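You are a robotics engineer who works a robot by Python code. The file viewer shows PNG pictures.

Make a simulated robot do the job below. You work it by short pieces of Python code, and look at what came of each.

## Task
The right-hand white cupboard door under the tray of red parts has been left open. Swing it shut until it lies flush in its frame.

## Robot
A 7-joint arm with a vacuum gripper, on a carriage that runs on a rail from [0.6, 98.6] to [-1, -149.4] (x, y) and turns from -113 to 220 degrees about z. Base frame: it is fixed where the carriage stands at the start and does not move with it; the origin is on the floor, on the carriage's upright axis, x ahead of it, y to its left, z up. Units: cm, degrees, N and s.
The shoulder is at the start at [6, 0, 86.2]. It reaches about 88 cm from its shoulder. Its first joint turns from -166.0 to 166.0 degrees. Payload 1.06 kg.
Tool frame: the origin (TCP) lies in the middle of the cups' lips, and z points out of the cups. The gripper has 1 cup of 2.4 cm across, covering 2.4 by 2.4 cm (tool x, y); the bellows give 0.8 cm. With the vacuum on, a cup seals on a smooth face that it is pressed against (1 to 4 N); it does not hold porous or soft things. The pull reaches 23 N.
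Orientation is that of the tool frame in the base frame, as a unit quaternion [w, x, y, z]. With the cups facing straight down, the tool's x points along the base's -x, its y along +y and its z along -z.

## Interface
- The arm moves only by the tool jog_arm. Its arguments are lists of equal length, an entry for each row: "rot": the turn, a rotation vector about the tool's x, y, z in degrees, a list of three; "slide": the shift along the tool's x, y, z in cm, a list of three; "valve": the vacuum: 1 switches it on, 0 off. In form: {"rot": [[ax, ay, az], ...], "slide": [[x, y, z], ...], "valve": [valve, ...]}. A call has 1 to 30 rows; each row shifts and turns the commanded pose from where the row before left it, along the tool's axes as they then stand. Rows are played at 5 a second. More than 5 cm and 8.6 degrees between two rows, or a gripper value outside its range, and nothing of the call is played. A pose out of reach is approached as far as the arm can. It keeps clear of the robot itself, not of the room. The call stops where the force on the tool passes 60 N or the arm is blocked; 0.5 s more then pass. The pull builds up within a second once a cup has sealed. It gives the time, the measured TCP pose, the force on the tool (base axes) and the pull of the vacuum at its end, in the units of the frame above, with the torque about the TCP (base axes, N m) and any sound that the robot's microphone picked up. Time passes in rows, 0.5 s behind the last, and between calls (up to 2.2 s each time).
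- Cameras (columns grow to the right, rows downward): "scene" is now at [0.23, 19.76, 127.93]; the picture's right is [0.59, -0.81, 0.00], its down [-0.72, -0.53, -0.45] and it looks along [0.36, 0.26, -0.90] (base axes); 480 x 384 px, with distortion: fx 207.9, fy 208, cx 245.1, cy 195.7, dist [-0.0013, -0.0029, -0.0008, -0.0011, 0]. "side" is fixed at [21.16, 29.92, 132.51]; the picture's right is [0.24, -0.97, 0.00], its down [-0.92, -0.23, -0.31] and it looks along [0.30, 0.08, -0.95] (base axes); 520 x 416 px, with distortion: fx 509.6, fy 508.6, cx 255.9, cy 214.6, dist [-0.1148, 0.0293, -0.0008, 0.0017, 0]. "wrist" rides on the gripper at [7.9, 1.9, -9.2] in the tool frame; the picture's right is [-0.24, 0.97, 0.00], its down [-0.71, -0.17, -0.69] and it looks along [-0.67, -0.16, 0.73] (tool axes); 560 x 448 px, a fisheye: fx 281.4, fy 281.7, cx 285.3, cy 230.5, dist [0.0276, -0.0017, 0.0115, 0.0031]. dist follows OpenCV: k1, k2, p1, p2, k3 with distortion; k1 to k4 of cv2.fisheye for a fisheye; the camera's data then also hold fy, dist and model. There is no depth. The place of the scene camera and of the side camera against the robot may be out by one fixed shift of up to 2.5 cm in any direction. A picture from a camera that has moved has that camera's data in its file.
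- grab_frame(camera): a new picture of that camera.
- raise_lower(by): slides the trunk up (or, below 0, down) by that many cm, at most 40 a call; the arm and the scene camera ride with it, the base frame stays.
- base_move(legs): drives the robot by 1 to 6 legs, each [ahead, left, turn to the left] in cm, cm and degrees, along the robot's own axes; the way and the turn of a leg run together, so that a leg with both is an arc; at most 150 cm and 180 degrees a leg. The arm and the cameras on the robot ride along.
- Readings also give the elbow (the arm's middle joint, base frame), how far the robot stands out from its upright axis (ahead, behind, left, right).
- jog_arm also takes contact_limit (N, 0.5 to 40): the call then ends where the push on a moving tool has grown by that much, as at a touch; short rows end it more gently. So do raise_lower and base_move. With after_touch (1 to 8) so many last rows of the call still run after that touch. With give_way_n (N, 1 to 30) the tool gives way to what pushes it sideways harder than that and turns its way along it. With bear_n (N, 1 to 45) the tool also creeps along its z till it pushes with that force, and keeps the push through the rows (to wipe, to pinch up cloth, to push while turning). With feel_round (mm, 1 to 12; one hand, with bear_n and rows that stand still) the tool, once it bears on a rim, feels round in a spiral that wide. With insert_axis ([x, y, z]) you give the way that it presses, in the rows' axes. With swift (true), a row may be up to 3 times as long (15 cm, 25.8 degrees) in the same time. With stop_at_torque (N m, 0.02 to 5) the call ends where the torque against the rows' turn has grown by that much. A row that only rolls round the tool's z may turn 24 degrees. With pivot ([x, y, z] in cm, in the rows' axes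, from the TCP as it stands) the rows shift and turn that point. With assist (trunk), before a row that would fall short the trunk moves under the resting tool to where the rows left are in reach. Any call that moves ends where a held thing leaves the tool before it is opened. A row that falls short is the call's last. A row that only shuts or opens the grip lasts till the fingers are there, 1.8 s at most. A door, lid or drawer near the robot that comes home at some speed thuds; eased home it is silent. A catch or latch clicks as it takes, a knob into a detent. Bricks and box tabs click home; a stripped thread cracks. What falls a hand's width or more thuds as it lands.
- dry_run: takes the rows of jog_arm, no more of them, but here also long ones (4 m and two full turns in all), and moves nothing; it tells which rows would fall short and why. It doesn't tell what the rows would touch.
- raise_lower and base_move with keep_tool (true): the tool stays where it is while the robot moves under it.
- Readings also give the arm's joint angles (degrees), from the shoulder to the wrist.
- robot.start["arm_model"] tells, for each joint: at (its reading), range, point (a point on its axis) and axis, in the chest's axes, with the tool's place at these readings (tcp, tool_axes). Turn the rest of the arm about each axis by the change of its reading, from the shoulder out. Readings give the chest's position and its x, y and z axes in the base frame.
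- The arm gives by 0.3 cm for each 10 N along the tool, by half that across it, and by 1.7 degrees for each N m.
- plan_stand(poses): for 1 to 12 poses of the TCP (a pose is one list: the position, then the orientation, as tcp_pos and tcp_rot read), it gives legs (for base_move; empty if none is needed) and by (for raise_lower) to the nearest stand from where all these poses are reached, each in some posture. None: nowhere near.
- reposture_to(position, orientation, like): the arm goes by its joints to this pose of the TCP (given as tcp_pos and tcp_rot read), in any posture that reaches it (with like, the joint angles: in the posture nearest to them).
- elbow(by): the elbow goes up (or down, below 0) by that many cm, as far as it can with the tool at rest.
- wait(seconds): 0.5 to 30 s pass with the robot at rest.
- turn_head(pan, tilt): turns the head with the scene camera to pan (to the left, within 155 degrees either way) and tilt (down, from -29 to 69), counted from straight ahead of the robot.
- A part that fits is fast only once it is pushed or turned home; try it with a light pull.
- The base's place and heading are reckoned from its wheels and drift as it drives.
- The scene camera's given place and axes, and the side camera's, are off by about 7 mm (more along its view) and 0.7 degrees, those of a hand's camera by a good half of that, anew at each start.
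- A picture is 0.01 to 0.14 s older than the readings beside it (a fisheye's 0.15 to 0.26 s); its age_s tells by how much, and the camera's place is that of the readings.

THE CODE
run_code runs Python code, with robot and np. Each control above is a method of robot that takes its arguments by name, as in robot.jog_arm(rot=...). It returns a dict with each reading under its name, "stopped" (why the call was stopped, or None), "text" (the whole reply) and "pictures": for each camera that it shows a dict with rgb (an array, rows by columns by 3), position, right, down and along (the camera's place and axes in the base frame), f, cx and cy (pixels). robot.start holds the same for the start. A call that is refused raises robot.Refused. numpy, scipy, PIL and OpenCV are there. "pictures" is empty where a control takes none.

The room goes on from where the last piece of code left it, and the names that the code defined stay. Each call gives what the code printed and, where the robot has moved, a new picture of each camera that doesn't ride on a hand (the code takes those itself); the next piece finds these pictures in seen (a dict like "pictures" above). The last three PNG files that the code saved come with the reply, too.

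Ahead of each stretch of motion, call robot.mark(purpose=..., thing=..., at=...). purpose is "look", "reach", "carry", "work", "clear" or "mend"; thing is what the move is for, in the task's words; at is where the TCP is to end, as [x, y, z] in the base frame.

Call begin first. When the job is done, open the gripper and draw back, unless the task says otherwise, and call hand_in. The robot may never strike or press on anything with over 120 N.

Request:
begin()

```text
The code runs in /workdir/runs/start0.
t: 0.0
tcp_pos: [44.09, 22.74, 79.21]
tcp_rot: [0.0, 0.0, 1.0, 0.0]
force: [0.2, 0.7, 0.9]
ft_torque: [-0.01, -0.01, -0.01]
pull: 0.0
joint angles: [-10.3, 20.0, 24.0, 107.5, -9.9, 54.5, 38.8]
elbow: [20.28, 3.8, 116.01]
trunk travel left (down, up): [-26.9, 32.1]
robot x, y, heading: [0.07, -0.19, -0.0]
stands out: [49.8, 22.3, 119.7, 170.5]
chest position: [0.06, -0.05, 86.18]
chest axes: [[1.0, 0.0, 0.0], [0.0, 1.0, 0.0], [0.0, 0.0, 1.0]]
head pan, tilt: [36.4, 63.5]
at 0 s; pictures: scene, side
```

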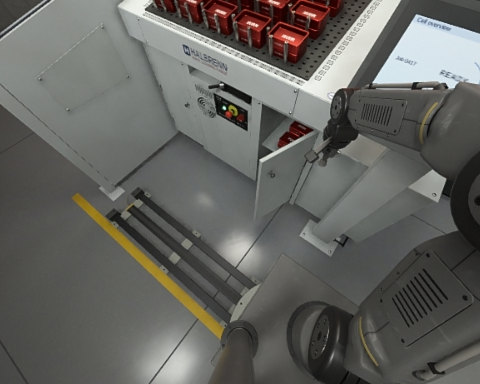

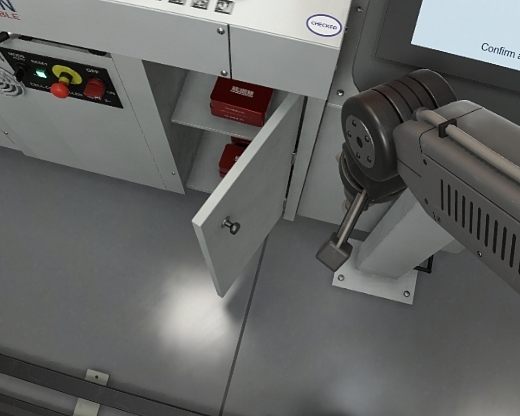

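```python
from PIL import Image
import cv2, json
print(robot.start.keys())
print(robot.start['arm_model'])
P={}
for c in ['scene','side','wrist']:
    r=robot.grab_frame(camera=c)
    p=r['pictures'][c]; P[c]=p
    print(c,{k:v for k,v in p.items() if k!='rgb'})
    im=Image.fromarray(p['rgb']); im.resize((im.width*2+im.width//2*0,im.height*2),Image.LANCZOS).save(c+'.png')
```

```text
dict_keys(['stopped', 'text', 't', 'tcp_pos', 'tcp_rot', 'force', 'ft_torque', 'pull', 'joint angles', 'elbow', 'trunk travel left (down, up)', 'robot x, y, heading', 'stands out', 'chest position', 'chest axes', 'head pan, tilt', 'pictures', 'arm_model'])
{'at': [-10.31, 19.98, 24.05, 107.52, -9.86, 54.5, 38.83], 'range': [[-164.0, 164.0], [-84.0, 118.0], [-147.0, 147.0], [2.0, 147.0], [-164.0, 164.0], [-115.0, 115.0], [-172.0, 172.0]], 'point': [[6.0, 0.0, -16.37], [6.0, 0.0, 0.0], [9.34, 0.61, 9.34], [19.99, 4.08, 29.99], [29.1, 10.59, 26.5], [44.1, 22.65, 12.77], [44.1, 22.65, 5.77]], 'axis': [[0.0, 0.0, -1.0], [-0.1789, 0.9839, 0.0], [0.3362, 0.0611, 0.9398], [-0.5402, 0.83, 0.1392], [0.6344, 0.5103, -0.5806], [-0.6269, 0.7791, -0.0002], [0.0002, 0.0, -1.0]], 'slides': [False, False, False, False, False, False, False], 'tcp': [44.1, 22.65, -7.03], 'tool_axes': [[-1.0, 0.0002, -0.0002], [0.0002, 1.0, 0.0], [0.0002, 0.0, -1.0]]}
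scene {'position': array([  0.23,  19.76, 127.93]), 'right': array([ 0.5929, -0.8053,  0.    ]), 'down': array([-0.7207, -0.5307, -0.446 ]), 'along': array([ 0.3591,  0.2644, -0.895 ]), 'f': 207.9, 'cx': 245.1, 'cy': 195.7, 'fy': 208.0, 'dist': array([-0.0013, -0.0029, -0.0008, -0.0011,  0.    ]), 'model': 'radial', 'age_s': 0.036}
side {'position': array([ 21.16,  29.92, 132.51]), 'right': array([ 0.2427, -0.9701,  0.    ]), 'down': array([-0.9217, -0.2306, -0.3118]), 'along': array([ 0.3025,  0.0757, -0.9501]), 'f': 509.6, 'cx': 255.9, 'cy': 214.6, 'fy': 508.6, 'dist': array([-0.1148,  0.0293, -0.0008,  0.0017,  0.    ]), 'model': 'radial', 'age_s': 0.027}
wrist {'position': array([35.99, 24.59, 88.59]), 'right': array([0.2349, 0.972 , 0.0011]), 'down': array([ 0.7071, -0.1717,  0.686 ]), 'along': array([ 0.667 , -0.1604, -0.7276]), 'f': 281.4, 'cx': 285.3, 'cy': 230.5, 'fy': 281.7, 'dist': array([ 0.0276, -0.0017,  0.0115,  0.0031]), 'model': 'fisheye', 'age_s': 0.252}
at 0 s; pictures: scene.png, side.png, wrist.png
```

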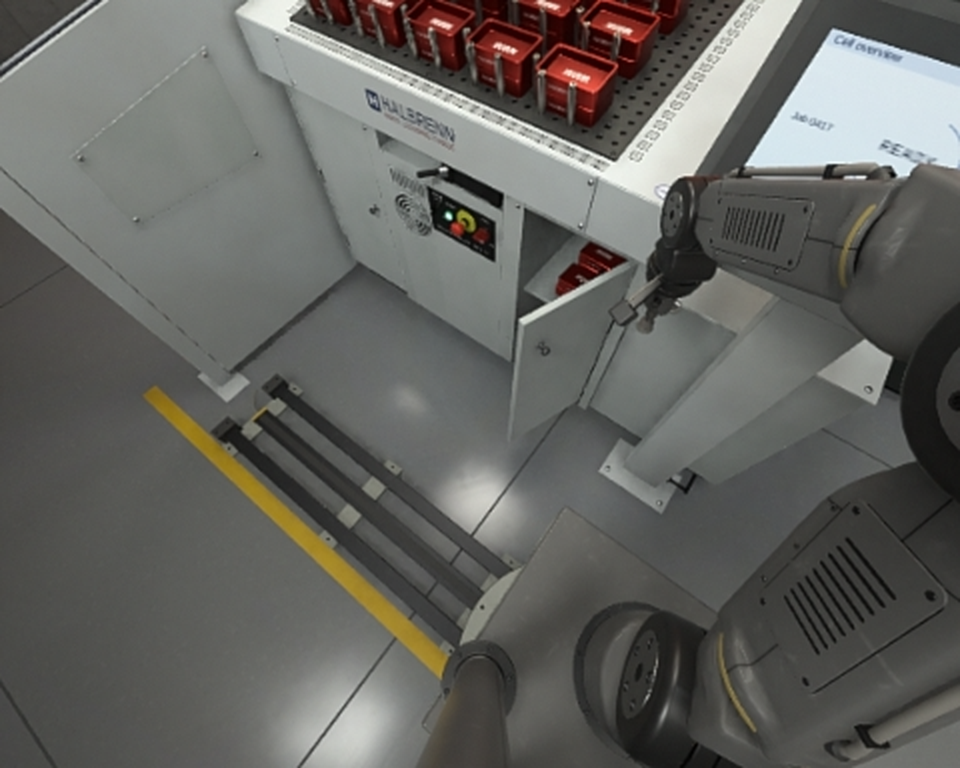

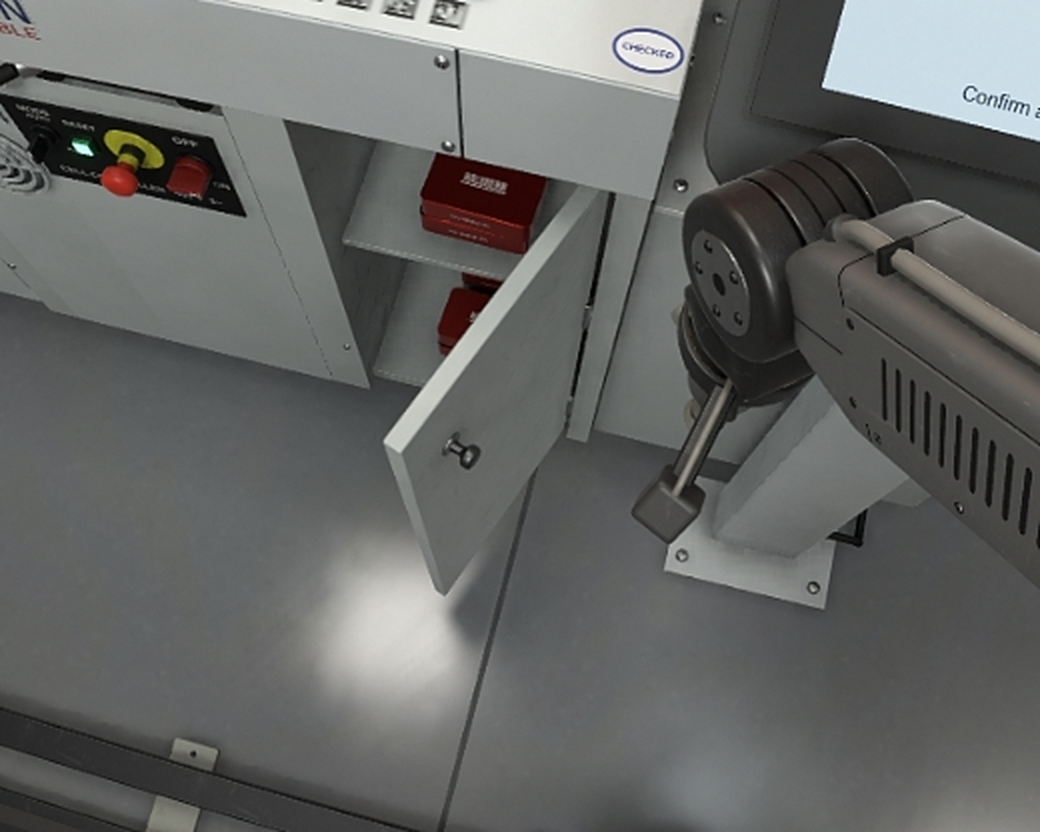

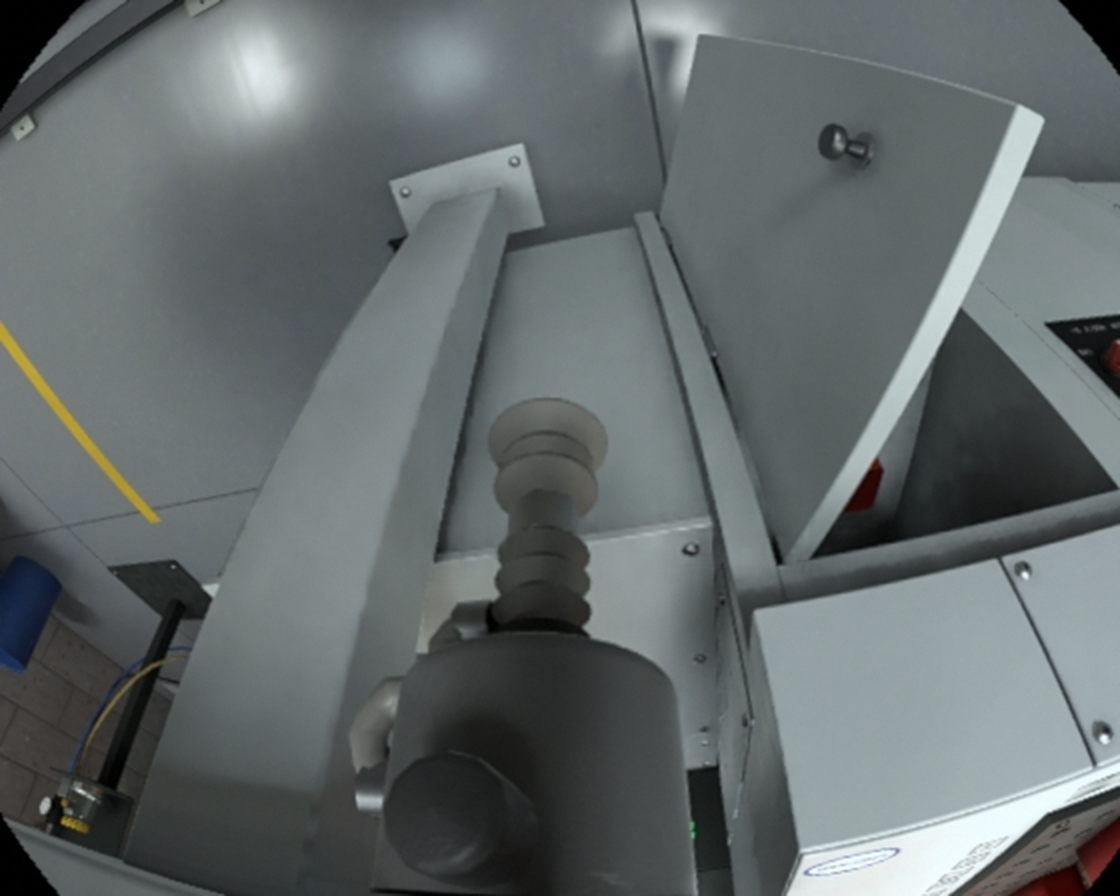

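```python
from PIL import ImageDraw
def crop(p,box,s,name,step=10):
    im=Image.fromarray(p['rgb']).crop(box).resize(((box[2]-box[0])*s,(box[3]-box[1])*s),Image.BICUBIC)
    d=ImageDraw.Draw(im)
    for x in range((box[0]//step+1)*step,box[2],step):
        X=(x-box[0]+.5)*s; d.line([(X,0),(X,6)],fill='yellow'); 
        if x%(2*step)==0:d.text((X-8,8),str(x),fill='yellow')
        for y in range((box[1]//step+1)*step,box[3],step):
            Y=(y-box[1]+.5)*s; d.point([(X,Y)],fill='yellow')
    for y in range((box[1]//step+1)*step,box[3],step):
        Y=(y-box[1]+.5)*s; d.line([(0,Y),(6,Y)],fill='yellow'); d.text((8,Y-5),str(y),fill='yellow')
    im.save(name)
crop(P['scene'],(230,90,350,260),6,'a.png')
crop(P['side'],(130,10,370,310),4,'b.png')
crop(P['wrist'],(300,0,560,330),3,'c.png')
```

```text
at 0 s; pictures: a.png, b.png, c.png
```

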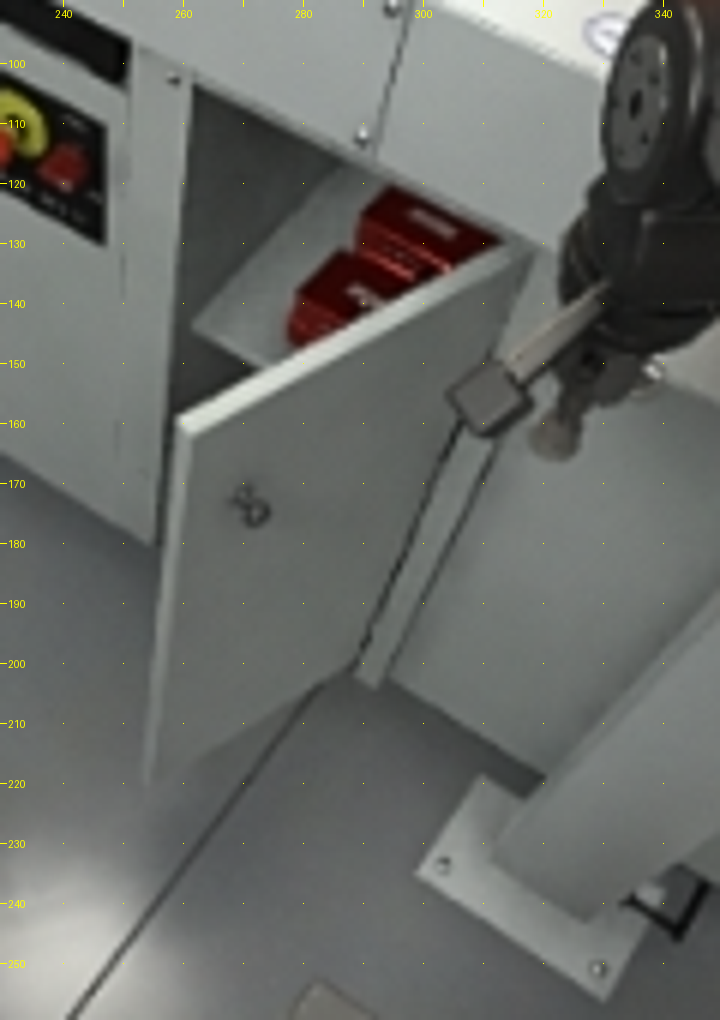

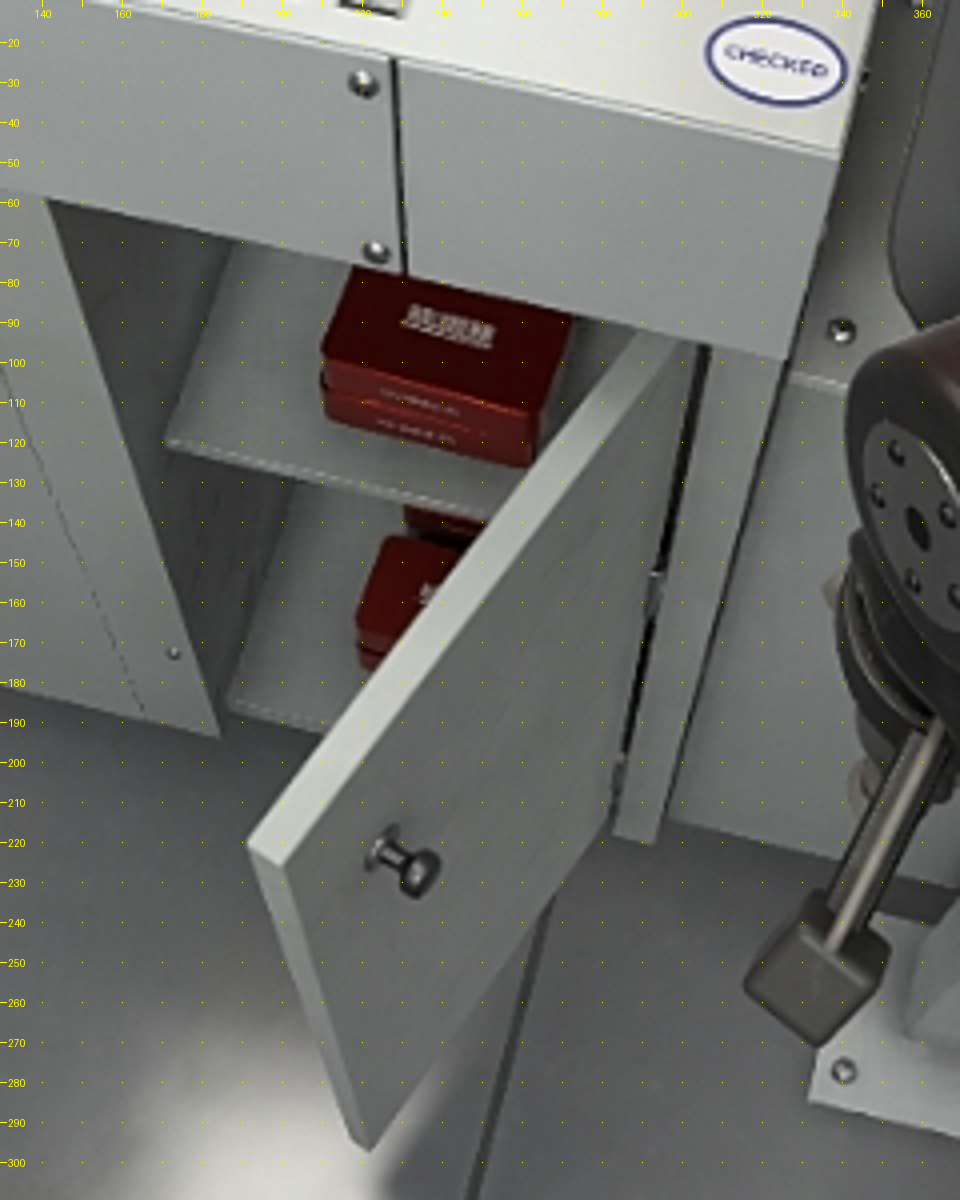

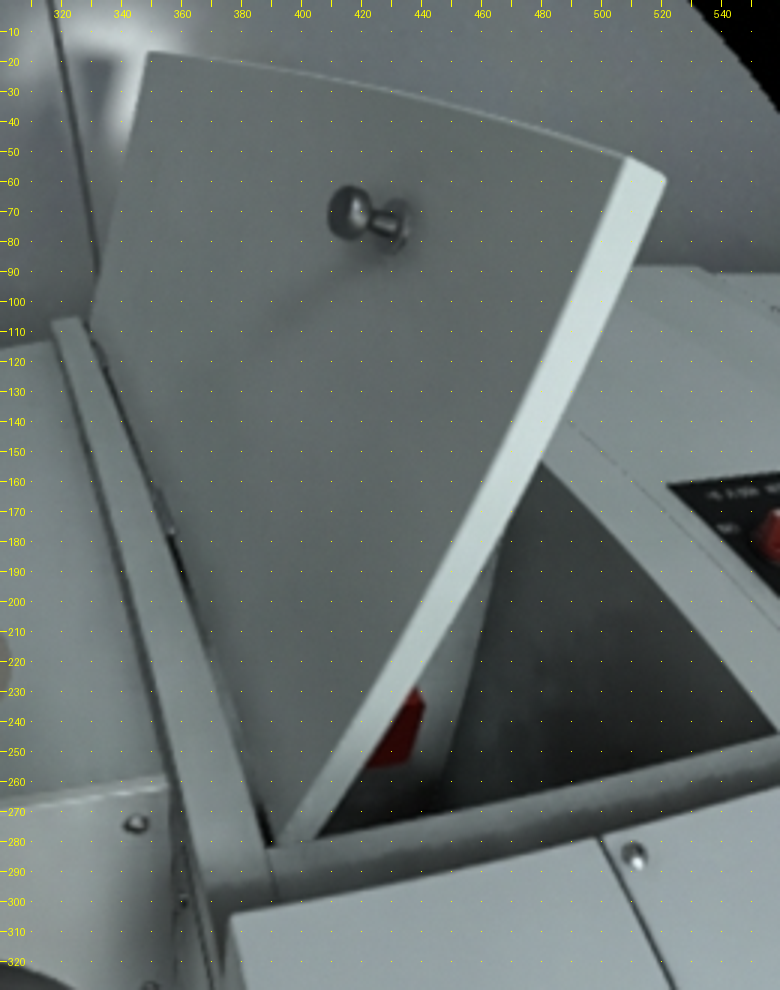

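```python
from scipy.spatial.transform import Rotation as Rot
from scipy.optimize import least_squares
np.set_printoptions(precision=2,suppress=True)
def Kof(p): return np.array([[p['f'],0,p['cx']],[0,p['fy'],p['cy']],[0,0,1.]])
def Rof(p): return np.array([p['right'],p['down'],p['along']]).T
def ray(p,uv):
    a=np.array([[uv]],float)
    if p['model']=='fisheye': n=cv2.fisheye.undistortPoints(a,Kof(p),np.array(p['dist']))[0,0]
    else: n=cv2.undistortPoints(a,Kof(p),np.array(p['dist']))[0,0]
    d=Rof(p)@np.array([n[0],n[1],1]); return np.array(p['position'],float),d/np.linalg.norm(d)
def proj(p,X):
    X=np.atleast_2d(np.array(X,float)); c=(X-p['position'])@Rof(p)
    if p['model']=='fisheye':
        r=np.hypot(c[:,0],c[:,1]); th=np.arctan2(r,c[:,2]); k=p['dist']
        td=th*(1+k[0]*th**2+k[1]*th**4+k[2]*th**6+k[3]*th**8)
        return np.c_[p['f']*td*c[:,0]/r+p['cx'],p['fy']*td*c[:,1]/r+p['cy']]
    return cv2.projectPoints(c,np.zeros(3),np.zeros(3),Kof(p),np.array(p['dist']))[0][:,0]
def tri(rays):
    A=np.zeros((3,3));b=np.zeros(3)
    for o,d in rays:
        M=np.eye(3)-np.outer(d,d);A+=M;b+=M@o
    X=np.linalg.solve(A,b)
    return X,[np.linalg.norm(np.cross(X-o,d)) for o,d in rays]
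def onplane(p,uv,ax,val):
    o,d=ray(p,uv); return o+d*(val-o[ax])/d[ax]
pts={
'top_out':dict(scene=(260.7,162),side=(200.3,225.7),wrist=(508,51.7)),
'top_in':dict(scene=(258.6,159),side=(191.3,220.5),wrist=(521.5,59)),
'bot_out':dict(scene=(254.5,221),side=(222,297),wrist=(348.5,16.7)),
'knob':dict(scene=(272,174.8),side=(234,227.5),wrist=(416,70.5)),
'knobbase':dict(side=(224.5,221.5),wrist=(431,74.5)),
'screw_lo':dict(scene=(289.8,112.5),side=(223.3,72.3),wrist=(511,284.7)),
'screw_hi':dict(scene=(294.8,91),side=(220.2,30.2),wrist=(551,366.5)),
'post_bot_r':dict(scene=(292,204.3),side=(293,220.3),wrist=(316.5,106.8)),
'post_bot_l':dict(scene=(288.3,202),side=(282.5,218),wrist=(326,105.2)),
'frameL_bot':dict(scene=(255.3,180.5),side=(184.5,193.7)),
'apron_corner_lo':dict(side=(326,99.3),wrist=(376.3,304.3)),
'apron_corner_hi':dict(side=(339.3,48.5),wrist=(400.5,426)),
'footbolt1':dict(scene=(303.3,233.5),side=(340.3,277),wrist=(257,80.3)),
'footbolt2':dict(scene=(329.3,250.8),side=(406.3,293.7),wrist=(202.5,95.7)),
'footc1':dict(scene=(298.5,235),side=(331.5,284.2),wrist=(261.5,71.3)),
'footc2':dict(scene=(330.3,256.3),side=(412.5,304),wrist=(194.5,90.5)),
'bolt_r':dict(side=(340,92.3),wrist=(345,274)),
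}
for k,v in pts.items():
    X,e=tri([ray(P[c],uv) for c,uv in v.items()]); s=f'{k:16s} {X} {np.array(e)}'
    if 'wrist' in v: s+=' | s+w '+str(tri([ray(P[c],v[c]) for c in ['side','wrist']])[0])
    if 'scene' in v: s+=' | s+sc '+str(tri([ray(P[c],v[c]) for c in ['side','scene']])[0])
    print(s)
for c in P: print(c,proj(P[c],[robot.start['tcp_pos'],P['wrist']['position']+1e-6]))
```

```text
top_out          [39.52 42.   66.55] [0.65 0.71 1.12] | s+w [39.58 42.15 66.97] | s+sc [38.97 41.77 66.45]
top_in           [39.94 43.26 66.93] [0.68 0.83 1.22] | s+w [40.02 43.45 67.28] | s+sc [39.27 43.01 66.94]
bot_out          [40.07 42.61 -0.68] [0.91 1.28 0.38] | s+w [ 40.96  44.87 -13.34] | s+sc [39.22 42.3   2.66]
knob             [44.15 38.71 54.26] [0.47 1.06 0.89] | s+w [44.4  39.24 53.12] | s+sc [42.71 38.23 56.49]
knobbase         [44.71 40.81 54.33] [0.98 0.98] | s+w [44.71 40.81 54.33]
screw_lo         [57.57 42.13 76.08] [0.88 1.27 1.67] | s+w [57.88 42.23 76.42] | s+sc [58.82 43.32 73.52]
screw_hi         [57.29 41.93 84.71] [0.84 1.21 1.61] | s+w [57.7  42.04 85.01] | s+sc [59.03 43.34 82.12]
post_bot_r       [66.85 28.82 -3.89] [0.37 1.95 1.59] | s+w [ 74.42  29.39 -26.76] | s+sc [64.5  29.24  0.35]
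post_bot_l       [67.13 31.94 -4.6 ] [0.47 1.97 1.51] | s+w [ 73.88  33.09 -25.11] | s+sc [64.39 32.13  0.54]
frameL_bot       [64.26 59.54  1.93] [1.31 1.31] | s+sc [64.26 59.54  1.93]
apron_corner_lo  [56.12 28.41 76.83] [1.17 1.17] | s+w [56.12 28.41 76.83]
apron_corner_hi  [56.59 28.41 86.53] [1.05 1.05] | s+w [56.59 28.41 86.53]
footbolt1        [53.86 12.24 -4.89] [0.36 1.98 1.66] | s+w [47.95 16.03 22.5 ] | s+sc [53.42 12.96 -4.88]
footbolt2        [52.49 -5.47 -0.67] [0.73 2.06 1.75] | s+w [47.41  2.29 24.08] | s+sc [53.02 -5.56 -4.24]
footc1           [51.73 14.13 -6.76] [0.32 1.86 1.54] | s+w [50.83 14.79 -2.32] | s+sc [51.06 14.89 -5.81]
footc2           [50.22 -7.69 -1.53] [0.69 1.96 1.69] | s+w [46.39 -0.64 19.69] | s+sc [50.93 -7.99 -5.76]
bolt_r           [63.01 26.54 68.21] [1.2 1.2] | s+w [63.01 26.54 68.21]
scene [[326.58 156.06]
 [317.97 150.21]]
side [[367.35 189.2 ]
 [353.13 228.46]]
wrist [[287.42 221.74]
 [808.62 760.18]]
at 0 s; pictures: none, as the robot has not moved
```

```python
crop(P['scene'],(295,80,375,175),10,'a.png',5)
crop(P['side'],(305,60,465,310),4,'b.png')
crop(P['wrist'],(180,50,400,330),4,'c.png')
```

```text
at 0 s; pictures: a.png, b.png, c.png
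```

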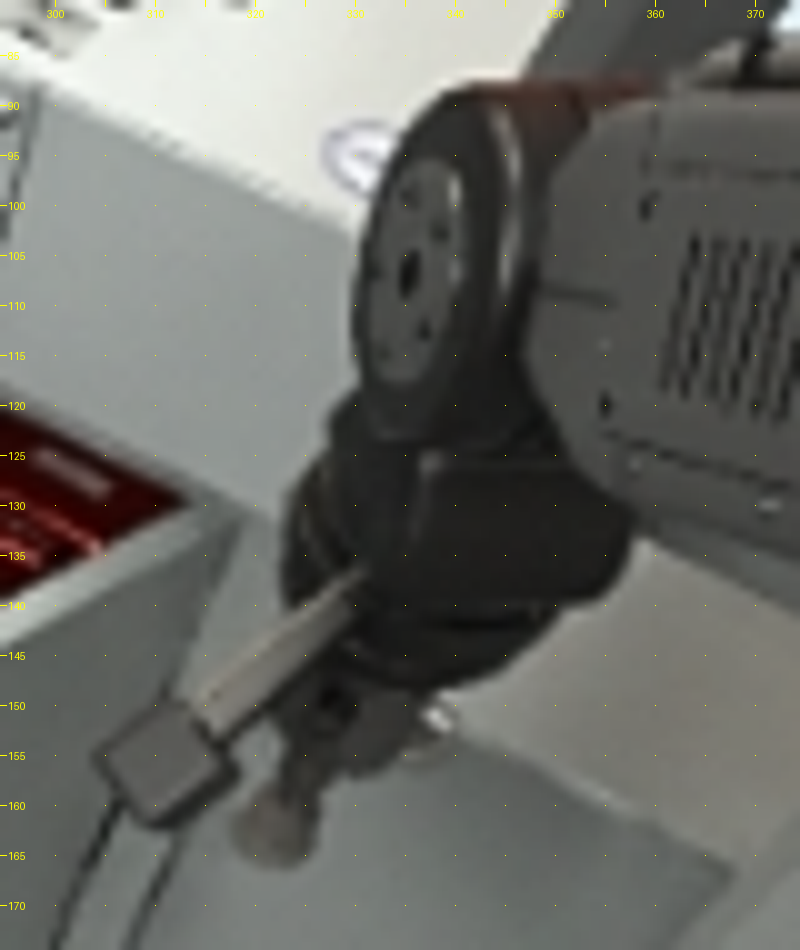

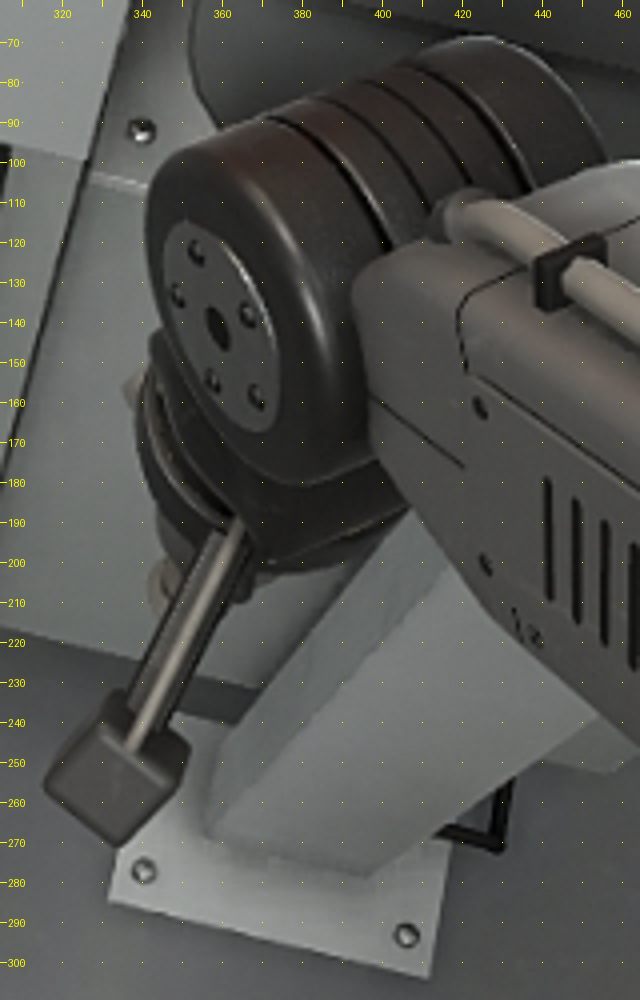

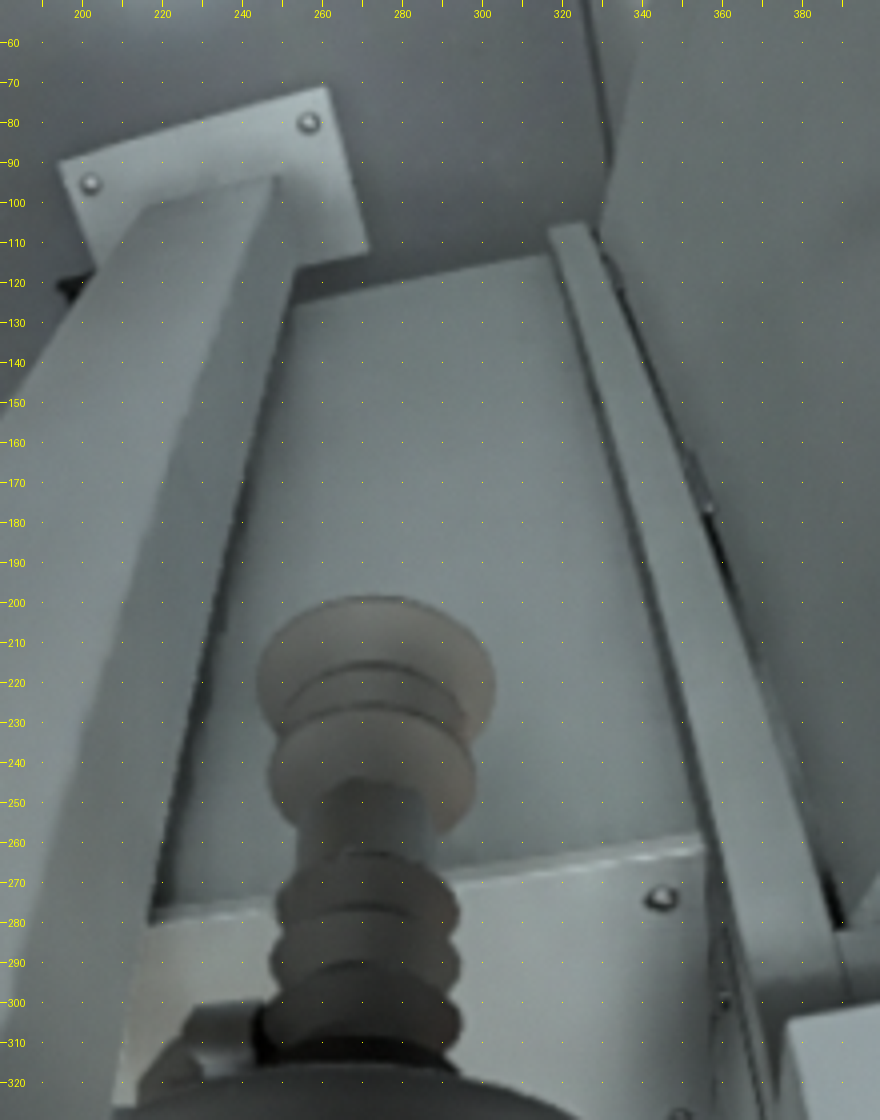

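```python
pts['tcp']=dict(scene=(322,162),side=(351.5,206),wrist=(273.5,221))
pts['j6cap']=dict(scene=(335.3,106.7),side=(358.8,141.3))
pts['hinge_up']=dict(side=(293.3,153),wrist=(356.5,176.5))
pts['checked']=dict(side=(323.5,24.8),wrist=(425.7,430.8))
names=list(pts); cams=['scene','side','wrist']
X0=np.array([tri([ray(P[c],uv) for c,uv in pts[k].items()])[0] for k in names])
def adj(p,dt,dr):
    q=dict(p); R=Rot.from_rotvec(np.radians(dr)).as_matrix()
    q['position']=p['position']+dt
    for k in ['right','down','along']: q[k]=R@p[k]
    return q
def unpack(x):
    sh=x[18:21]
    C={c:adj(P[c],x[6*i:6*i+3]+(sh if c!='wrist' else 0),x[6*i+3:6*i+6]) for i,c in enumerate(cams)}
    return C,dict(zip(names,x[21:].reshape(-1,3)))
def res(x):
    C,X=unpack(x); r=[]
    for k in names:
        for c,uv in pts[k].items():
            s=0.6 if k!='tcp' else (3 if c=='side' else 1)
            r+=list((proj(C[c],X[k])[0]-uv)/s)
    for i,c in enumerate(cams):
        s=0.6 if c=='wrist' else 1
        r+=list(x[6*i:6*i+3]/(0.5*s))+list(x[6*i+3:6*i+6]/(0.5*s))
    r+=list(x[18:21]/1.2)
    r+=list((X['tcp']-robot.start['tcp_pos'])/0.1)
    r+=list(np.cross(X['j6cap']-np.array([44.1,22.7,99.0]),[-0.6269,0.7791,0])/0.2)
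    r+=list((X['top_out']-X['bot_out'])[:2]/0.1)
    r+=list((X['screw_lo']-X['screw_hi'])[:2]/0.1)+list((X['apron_corner_lo']-X['apron_corner_hi'])[:2]/0.1)
    r+=[(X['top_out'][2]-X['top_in'][2])/0.05,(X['footc1'][2]-1)/.7,(X['footc2'][2]-X['footc1'][2])/.1,(X['footbolt1'][2]-X['footbolt2'][2])/.1,(X['post_bot_l'][2]-X['post_bot_r'][2])/.1,(X['post_bot_l'][2]-X['frameL_bot'][2])/.3]
    return np.array(r)
sol=least_squares(res,np.r_[np.zeros(21),X0.ravel()],loss='soft_l1')
C,X=unpack(sol.x)
print(sol.cost,sol.x[:21].reshape(-1,3))
for k in names: print(k,X[k],[ (c,proj(C[c],X[k])[0]-uv) for c,uv in pts[k].items()])
```

```text
9.877966421179416 [[ 0.1   0.01 -0.06]
 [ 0.2  -0.25 -0.16]
 [ 0.06 -0.04  0.22]
 [-0.81 -0.2  -0.41]
 [ 0.27  0.5  -0.15]
 [-0.05 -0.02  0.27]
 [ 1.5  -0.16  1.19]]
top_out [40.09 40.55 69.69] [('scene', array([ 0.79, -0.2 ])), ('side', array([-0.26,  0.5 ])), ('wrist', array([0.05, 0.1 ]))]
top_in [40.61 41.92 69.69] [('scene', array([ 0.49, -0.07])), ('side', array([-0.18, -0.31])), ('wrist', array([-0.09, -0.2 ]))]
bot_out [40.07 40.57  9.98] [('scene', array([ 0.02, -0.29])), ('side', array([0.09, 0.15])), ('wrist', array([-0.08,  0.27]))]
knob [43.87 37.18 59.51] [('scene', array([0.13, 0.19])), ('side', array([-0.03,  0.11])), ('wrist', array([0.06, 0.09]))]
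knobbase [44.38 38.8  59.76] [('side', array([-0.03,  0.13])), ('wrist', array([0.01, 0.09]))]
screw_lo [59.5  42.2  76.35] [('scene', array([-0.25, -0.14])), ('side', array([0.23, 0.09])), ('wrist', array([ 0.09, -0.01]))]
screw_hi [59.48 42.19 85.04] [('scene', array([-0.09, -0.66])), ('side', array([ 0.12, -0.04])), ('wrist', array([-0.  , -0.13]))]
post_bot_r [64.42 27.93  7.11] [('scene', array([0.11, 0.  ])), ('side', array([ 0.13, -0.03])), ('wrist', array([ 0.16, -0.13]))]
post_bot_l [64.42 30.75  7.11] [('scene', array([ 0.03, -0.04])), ('side', array([ 0.12, -0.19])), ('wrist', array([ 0.04, -0.29]))]
frameL_bot [64.75 57.52  7.12] [('scene', array([-0.52,  0.1 ])), ('side', array([ 0.13, -0.09]))]
apron_corner_lo [59.47 28.25 75.22] [('side', array([-0.19,  0.16])), ('wrist', array([0.08, 0.07]))]
apron_corner_hi [59.45 28.31 86.28] [('side', array([-0.1, -0.1])), ('wrist', array([-0.22,  0.  ]))]
footbolt1 [53.66 12.38  2.17] [('scene', array([-0.01,  0.04])), ('side', array([0.09, 0.11])), ('wrist', array([0.17, 0.08]))]
footbolt2 [53.42 -5.48  2.17] [('scene', array([-0.21,  0.05])), ('side', array([-0. , -0.2])), ('wrist', array([-0.18, -0.1 ]))]
footc1 [51.48 14.21  1.05] [('scene', array([0.09, 0.11])), ('side', array([-0.16,  0.02])), ('wrist', array([-0.07,  0.1 ]))]
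footc2 [51.27 -7.78  1.05] [('scene', array([0.02, 0.15])), ('side', array([-0.24,  0.02])), ('wrist', array([-0.17,  0.21]))]
bolt_r [67.72 26.09 64.97] [('side', array([-0.08, -0.  ])), ('wrist', array([-0.07,  0.02]))]
tcp [44.07 22.72 79.21] [('scene', array([-0.08,  0.87])), ('side', array([ 0.94, -0.47])), ('wrist', array([0.17, 0.1 ]))]
j6cap [41.6  25.69 99.05] [('scene', array([-0.26,  0.22])), ('side', array([ 0.05, -0.13]))]
hinge_up [63.9  31.22 47.83] [('side', array([ 0.32, -0.12])), ('wrist', array([ 0.22, -0.22]))]
checked [61.71 30.62 86.89] [('side', array([ 0.05, -0.  ])), ('wrist', array([ 0.03, -0.01]))]
at 0 s; pictures: none, as the robot has not moved
```

```python
from scipy.spatial.transform import Slerp
def q2R(q): return Rot.from_quat([q[1],q[2],q[3],q[0]])
def R2q(R): q=R.as_quat(); return [q[3],q[0],q[1],q[2]]
# more checks of the door plane
for c,uv in [('wrist',(391.5,280.5)),('wrist',(403.5,278.5)),('side',(299.5,94.5)),('side',(289,92))]:
    print('top edge',c,onplane(C[c],uv,2,69.7))
for v in [dict(side=(356,269),scene=(311.5,233),wrist=(249,93)),dict(side=(396,278),scene=(327,243),wrist=(215,101))]:
    print('post',tri([ray(C[c],uv) for c,uv in v.items()]))
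print('screen corner',tri([ray(C['side'],(411,44)),ray(C['scene'],(370,85))]))
H=np.array([64.2,31.1]); RAD=18.0; Z=64.5
def doorpose(a,off=0,rad=RAD,z=Z):
    # a: angle of the door from +y toward -x; off: stand-off from its outer face
    t=np.radians(a); u=np.array([-np.sin(t),np.cos(t),0]); n=np.array([np.cos(t),np.sin(t),0])
    p=np.r_[H,z]+rad*u-off*n
    x=np.array([0,0,-1.]); return p,Rot.from_matrix(np.c_[x,np.cross(n,x),n])
d=X['top_out'][:2]-H; A0=np.degrees(np.arctan2(-d[0],d[1])); print('A0',A0,np.linalg.norm(d))
def rows(p0,R0,poses):
    rot=[];sl=[]
    for p,R in poses:
        sl.append([float(v) for v in R0.inv().apply(p-p0)]); rot.append([float(v) for v in np.degrees((R0.inv()*R).as_rotvec())]); p0,R0=p,R
    return dict(rot=rot,slide=sl,valve=[0]*len(rot))
p0=np.array(robot.start['tcp_pos']);R0=q2R(robot.start['tcp_rot'])
p1,R1=doorpose(A0,3.0)
N=18
sl=Slerp([0,1],Rot.concatenate([R0,R1]))
c1=p0+np.array([0,1,-7.]); c2=doorpose(A0,9)[0]
w=np.minimum(np.minimum(np.arange(1,N+1),np.arange(N,0,-1)),3.); ss=np.cumsum(w)/w.sum()
appr=[((1-s)**3*p0+3*(1-s)**2*s*c1+3*(1-s)*s*s*c2+s**3*p1,sl(min(s,1))) for s in ss]
ra=rows(p0,R0,appr); print(np.linalg.norm(ra['rot'],axis=1).max(),np.linalg.norm(ra['slide'],axis=1).max())
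for p,R in appr[::2]+appr[-1:]: print(p,'cam',p+R.apply([7.9,1.9,-9.2]),'wrist',p+R.apply([0,0,-19.8]))
arc=[doorpose(a) for a in np.linspace(A0,-3,11)]
print(robot.dry_run(**rows(p0,R0,appr+arc))['text'])
print(robot.plan_stand(poses=[list(map(float,list(p)+R2q(R))) for p,R in arc])['text'])
```

```text
top edge wrist [64.22 31.31 69.7 ]
top edge wrist [64.27 32.81 69.7 ]
top edge side [62.79 31.99 69.7 ]
top edge side [62.82 33.55 69.7 ]
post (array([57.01,  8.6 ,  1.78]), [np.float64(0.1382181435991886), np.float64(0.29973208709395716), np.float64(0.19036157727406336)])
post (array([56.36, -1.92,  3.44]), [np.float64(0.22313949668041066), np.float64(0.20997632079706496), np.float64(0.2960597415635518)])
screen corner (array([51.48, 22.67, 99.51]), [np.float64(0.361901052575448), np.float64(0.3619010525754356)])
A0 68.59913732823513 25.8951668459385
6.782193854139739 1.3978904442081626
[44.09 22.81 78.77] cam [35.9  24.38 87.78] wrist [43.53 22.42 98.56]
[44.1  23.32 76.57] cam [34.64 23.21 84.39] wrist [40.89 20.84 95.95]
[44.13 24.27 73.96] cam [33.62 22.19 79.94] wrist [38.16 19.07 92.11]
[44.23 25.55 71.48] cam [33.22 21.64 75.27] wrist [36.09 17.52 87.65]
[44.4  27.09 69.23] cam [33.5 21.6 70.6] wrist [34.82 16.29 82.78]
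[44.67 28.84 67.31] cam [34.47 22.11 66.16] wrist [34.45 15.49 77.75]
[45.07 30.76 65.81] cam [36.11 23.19 62.19] wrist [35.04 15.2  72.84]
[45.62 32.79 64.84] cam [38.39 24.83 58.93] wrist [36.61 15.51 68.32]
[46.21 34.53 64.51] cam [40.71 26.61 56.91] wrist [38.64 16.24 65.08]
[46.35 34.87 64.5 ] cam [41.22 27.   56.6 ] wrist [39.12 16.44 64.5 ]
every row is in reach
legs: [[0.09, 14.38, 0.0]]
by: -10.0
at 0 s; pictures: scene, side
```

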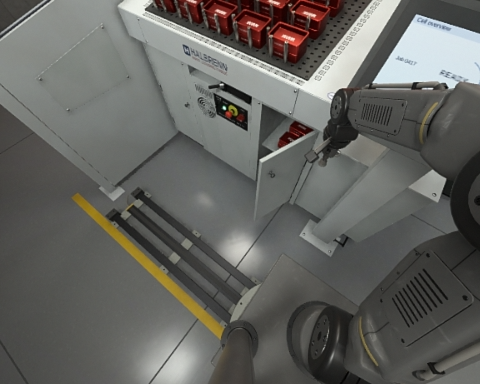

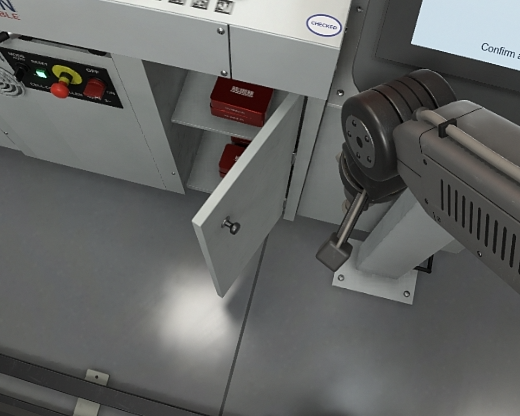

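```python
def rayplane(p,uv,p2,a,b):
    o,d=ray(p,uv); o2,da=ray(p2,a); _,db=ray(p2,b); n=np.cross(da,db); return o+d*((o2-o)@n)/(d@n)
print('screen left edge',[rayplane(C['side'],uv,C['scene'],(417,14),(372.5,82)) for uv in [(411,44),(421.5,0)]])
print('housing left edge',[rayplane(C['side'],uv,C['scene'],(397,0),(349,87)) for uv in [(348,97),(353,72),(367,0)]])
am=robot.start['arm_model']; ch=np.array(robot.start['chest position'])
def fk(q):
    R=np.eye(3);t=np.zeros(3);pp=[]
    for i in range(7):
        a=np.array(am['axis'][i]);pt=np.array(am['point'][i]); pp.append(R@pt+t+ch)
        Ri=Rot.from_rotvec(a/np.linalg.norm(a)*np.radians(q[i]-am['at'][i])).as_matrix()
        t=R@(pt-Ri@pt)+t;R=R@Ri
    return R@np.array(am['tcp'])+t+ch,Rot.from_matrix(R@np.array(am['tool_axes']).T),np.array(pp)
print('links',np.linalg.norm(np.array(am['point'][3])-am['point'][1]),np.linalg.norm(np.array(am['point'][5])-am['point'][3]))
def ik(p,R,q0):
    def f(q):
        a,b,_=fk(q); return np.r_[(a-p)*10,np.degrees((b*R.inv()).as_rotvec())*5,(q-q0)*0.05]
    return least_squares(f,q0,bounds=np.array(am['range']).T).x
q=np.array(am['at'])
for i,(p,R) in enumerate(appr+arc):
    q=ik(p,R,q); a,b,pp=fk(q)
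    if i%2==0: print(i,q.round(0),'elbow',pp[3].round(0),'wrist',pp[5].round(0),np.linalg.norm(pp[5]-pp[1]).round(1))
```

```text
screen left edge [array([53.55, 22.47, 96.75]), array([57.27, 22.44, 98.33])]
housing left edge [array([50.8 , 26.56, 90.4 ]), array([52.79, 26.67, 91.81]), array([58.41, 27.  , 95.65])]
links 33.34316421697257 34.96663266601461
0 [-10.  19.  24. 109. -10.  52.  38.] elbow [ 20.   4. 116.] wrist [44. 22. 99.] 45.4
2 [ -8.  18.  25. 117. -11.  36.  33.] elbow [ 19.   3. 117.] wrist [41. 21. 96.] 41.8
4 [ -7.  18.  26. 125. -13.  16.  29.] elbow [ 19.   3. 117.] wrist [38. 19. 92.] 37.8
6 [ -9.  21.  23. 131. -17.  -5.  25.] elbow [ 21.   4. 116.] wrist [36. 18. 88.] 34.8
8 [-12.  28.  19. 134. -19. -26.  17.] elbow [ 24.   5. 114.] wrist [35. 16. 83.] 33.3
10 [-12.  37.  17. 134. -24. -44.  10.] elbow [ 28.   6. 111.] wrist [34. 15. 78.] 33.4
12 [-12.  46.  16. 130. -31. -59.   3.] elbow [ 32.   6. 106.] wrist [35. 15. 73.] 35.4
14 [-12.  55.  15. 124. -40. -70.  -2.] elbow [ 34.   7. 102.] wrist [37. 16. 68.] 38.7
16 [-13.  61.  14. 116. -48. -78.  -5.] elbow [36.  8. 99.] wrist [39. 16. 65.] 42.1
18 [-15.  64.  15. 110. -47. -76.  -4.] elbow [36.  9. 98.] wrist [40. 19. 65.] 44.8
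20 [-20.  66.  21. 107. -26. -74. -13.] elbow [35. 12. 97.] wrist [38. 26. 65.] 46.3
22 [-24.  70.  25.  98.  -6. -74. -22.] elbow [35. 15. 95.] wrist [37. 32. 65.] 49.9
24 [-29.  75.  29.  85.  10. -73. -31.] elbow [34. 17. 92.] wrist [39. 39. 65.] 55.1
26 [-33.  82.  32.  66.  24. -73. -42.] elbow [33. 20. 87.] wrist [41. 45. 65.] 61.0
28 [-42.  96.  37.  32.  34. -70. -57.] elbow [29. 23. 80.] wrist [45. 50. 65.] 67.3
at 0 s; pictures: none, as the robot has not moved
```

```python
RAD=17.0; Z=65.0
dp=lambda a,off=0: doorpose(a,off,RAD,Z)
p1,R1=dp(A0,2.5)
N=16
sl=Slerp([0,1],Rot.concatenate([R0,R1]))
c1=p0+np.array([0,1,-6.]); c2=dp(A0,8)[0]
w=np.minimum(np.minimum(np.arange(1,N+1),np.arange(N,0,-1)),3.); ss=np.cumsum(w)/w.sum()
appr=[((1-s)**3*p0+3*(1-s)**2*s*c1+3*(1-s)*s*s*c2+s**3*p1,sl(min(s,1))) for s in ss]
ra=rows(p0,R0,appr); print(np.linalg.norm(ra['rot'],axis=1).max())
robot.mark(purpose='reach',thing='right-hand white cupboard door',at=[float(v) for v in p1])
r=robot.jog_arm(**ra); print(r['text']); print(p1,R2q(R1))
W1=robot.grab_frame(camera='wrist')['pictures']['wrist']
Image.fromarray(W1['rgb']).resize((1120,896),Image.LANCZOS).save('wrist.png')
```

```text
7.751078690445413
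t: 3.7
tcp_pos: [47.34, 34.83, 64.93]
tcp_rot: [0.583, -0.402, 0.583, 0.398]
force: [-0.1, 0.4, -0.2]
ft_torque: [0.02, 0.01, 0.02]
pull: 0.2
joint angles: [-10.7, 62.5, 15.2, 113.3, -51.0, -76.2, -4.8]
elbow: [36.37, 6.59, 98.64]
joints allow a turn about the tool's z of: [240.0, -250.0]
trunk travel left (down, up): [-26.9, 32.1]
robot x, y, heading: [0.07, -0.19, -0.0]
stands out: [48.7, 22.3, 119.7, 170.5]
chest position: [0.06, -0.05, 86.18]
chest axes: [[1.0, 0.0, 0.0], [0.0, 1.0, 0.0], [0.0, 0.0, 1.0]]
head pan, tilt: [36.4, 63.5]
[47.46 34.98 65.  ] [np.float64(0.5841427057456482), np.float64(-0.3984686930288916), np.float64(0.5841427057456482), np.float64(0.3984686930288916)]
at 4 s; pictures: scene, side, wrist.png
```

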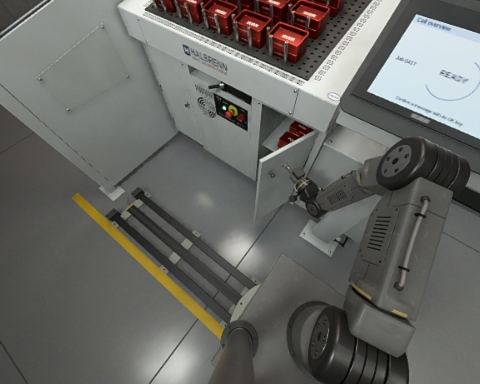

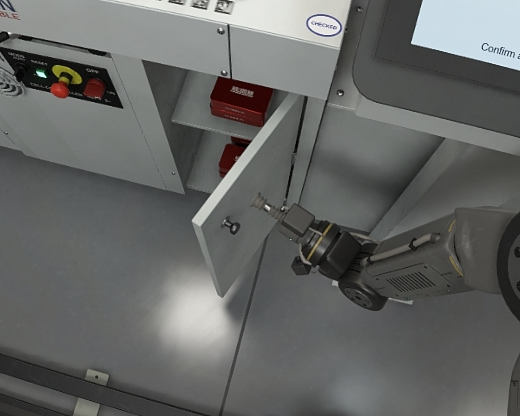

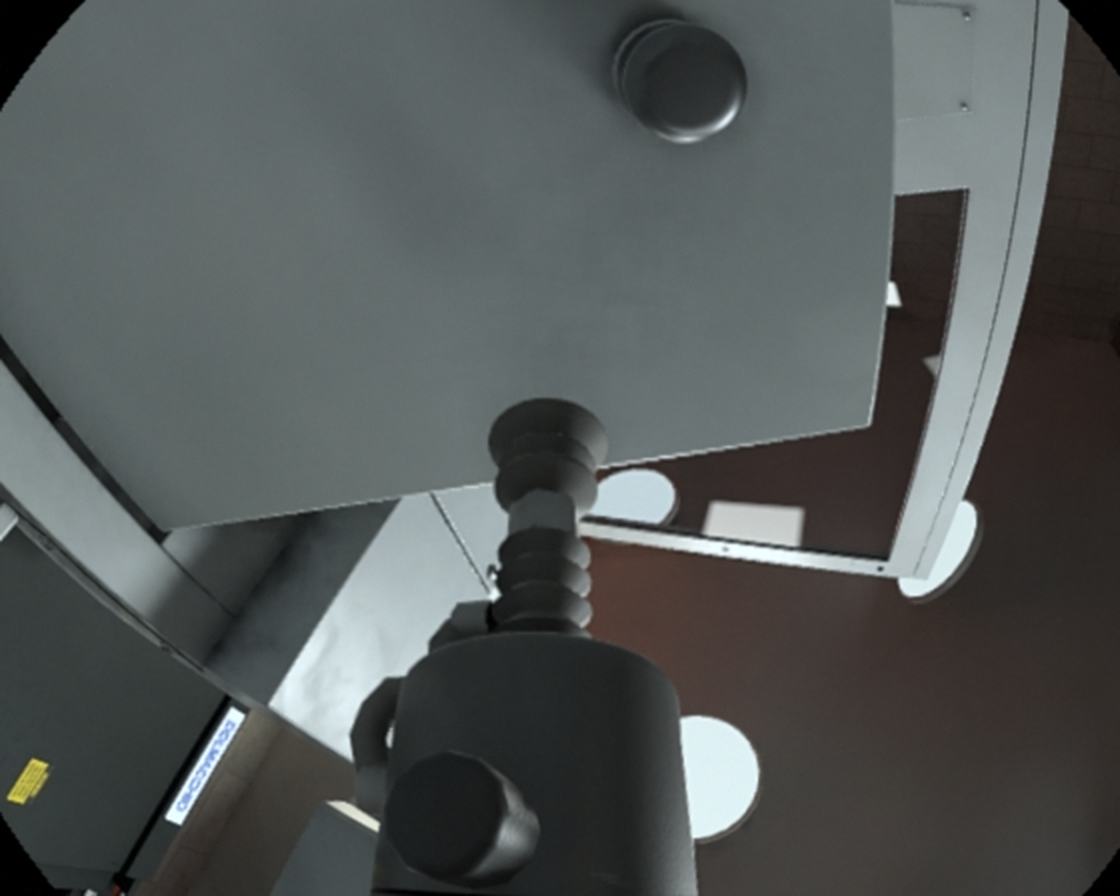

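```python
def fixw(p):
    # the wrist camera's mount correction, carried in its own axes
    M=Rof(p)@Rof(P['wrist']).T
    return adj(p,M@sol.x[12:15],M@sol.x[15:18])
w1=fixw(W1)
print('top_out',proj(w1,X['top_out']),'seen',(435,212.5),tri([ray(w1,(435,212.5)),ray(C['wrist'],pts['top_out']['wrist']),ray(C['side'],pts['top_out']['side'])]))
print('knob',proj(w1,X['knob']),'seen',(342,40.5),tri([ray(w1,(342,40.5)),ray(C['wrist'],pts['knob']['wrist'])]))
print('door hinge corner',tri([ray(w1,(83.5,265)),ray(C['wrist'],(391.5,280.5))]))
print('frame corner',tri([ray(w1,(80.5,272)),ray(C['wrist'],(388.5,281.5))]))
print('apron corner',proj(w1,X['apron_corner_lo']),tri([ray(w1,(134.5,353)),ray(C['wrist'],pts['apron_corner_lo']['wrist'])]))
for uv in [(410,278),(480,263),(555,245)]: print('top rail edge',onplane(C['wrist'],uv,2,70.0))
```

```text
top_out [[432.72 223.84]] seen (435, 212.5) (array([40.17, 40.8 , 69.15]), [np.float64(0.1897255291763765), np.float64(0.14371760896174762), np.float64(0.22800291441124643)])
knob [[344.51  63.38]] seen (342, 40.5) (array([43.98, 37.5 , 58.76]), [np.float64(0.07937037795328433), np.float64(0.07937037795328884)])
door hinge corner (array([65.31, 31.61, 68.96]), [np.float64(0.05685163536269849), np.float64(0.056851635362695996)])
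frame corner (array([65.19, 31.08, 69.12]), [np.float64(0.05182308236384708), np.float64(0.05182308236384573)])
apron corner [[141.88 357.02]] (array([60.08, 28.27, 74.86]), [np.float64(0.06070085307952844), np.float64(0.06070085307953021)])
top rail edge [63.98 33.51 70.  ]
top rail edge [63.99 42.96 70.  ]
top rail edge [64.23 55.94 70.  ]
at 4 s; pictures: none, as the robot has not moved
```

```python
pts['top_out']['w1']=(435,212.5); pts['knob']['w1']=(341.5,40.5); pts['apron_corner_lo']['w1']=(134.5,353)
pts['door_hc']=dict(w1=(83.5,265),wrist=(391.5,280.5))
pts['seam_lo']=dict(side=(230.5,78),wrist=(499.3,278.5),scene=(292,117))
names=list(pts)
X0=np.array([X[k] if k in X else tri([ray(dict(C,w1=w1)[c],uv) for c,uv in pts[k].items()])[0] for k in names])
def unpack(x):
    sh=x[18:21]
    C={c:adj(P[c],x[6*i:6*i+3]+(sh if c!='wrist' else 0),x[6*i+3:6*i+6]) for i,c in enumerate(cams)}
    M=Rof(W1)@Rof(P['wrist']).T
    C['w1']=adj(W1,M@x[12:15],M@x[15:18])
    return C,dict(zip(names,x[21:].reshape(-1,3)))
sol=least_squares(res,np.r_[sol.x[:21],X0.ravel()],loss='soft_l1')
C,X=unpack(sol.x)
print(sol.cost,sol.x[:21].reshape(-1,3))
for k in names: print(k,X[k],np.array([np.linalg.norm(proj(C[c],X[k])[0]-uv) for c,uv in pts[k].items()]))
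```

```text
15.234999019606228 [[-0.09 -0.17 -0.13]
 [ 0.22 -0.32  0.11]
 [ 0.24  0.11  0.38]
 [-0.79 -0.22 -0.28]
 [ 0.31  0.4  -0.25]
 [-0.05  0.04  0.55]
 [ 0.93 -0.3   1.95]]
top_out [40.12 40.93 69.02] [0.65 0.74 0.13 0.3 ]
top_in [40.66 42.33 69.03] [0.39 0.55 0.3 ]
bot_out [40.1  40.93  7.86] [0.09 0.27 0.54]
knob [44.   37.41 58.73] [0.37 0.18 0.29 0.07]
knobbase [44.53 39.11 58.87] [0.13 0.09]
screw_lo [59.97 42.61 75.94] [0.14 0.23 0.11]
screw_hi [59.95 42.6  84.84] [0.62 0.15 0.18]
post_bot_r [64.85 28.04  5.66] [0.17 0.16 0.28]
post_bot_l [64.84 30.91  5.66] [0.1  0.16 0.21]
frameL_bot [65.14 58.2   5.66] [0.46 0.15]
apron_corner_lo [59.97 28.32 74.81] [0.12 0.1  0.26]
apron_corner_hi [59.94 28.39 86.11] [0.14 0.24]
footbolt1 [53.88 12.21  0.93] [0.07 0.16 0.23]
footbolt2 [53.7  -5.92  0.93] [0.24 0.31 0.32]
footc1 [51.47 14.16  0.71] [0.19 0.08 0.08]
footc2 [51.31 -8.    0.71] [0.08 0.33 0.53]
bolt_r [68.39 26.16 64.34] [0.16 0.14]
tcp [44.04 22.69 79.19] [0.74 0.83 0.39]
j6cap [41.69 25.67 99.11] [0.45 0.12]
hinge_up [64.52 31.4  46.74] [0.31 0.28]
checked [62.25 30.77 86.73] [0.03 0.02]
door_hc [65.12 31.67 68.95] [0.4  0.86]
seam_lo [59.97 41.66 74.89] [0.16 0.09 1.31]
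at 4 s; pictures: none, as the robot has not moved
```

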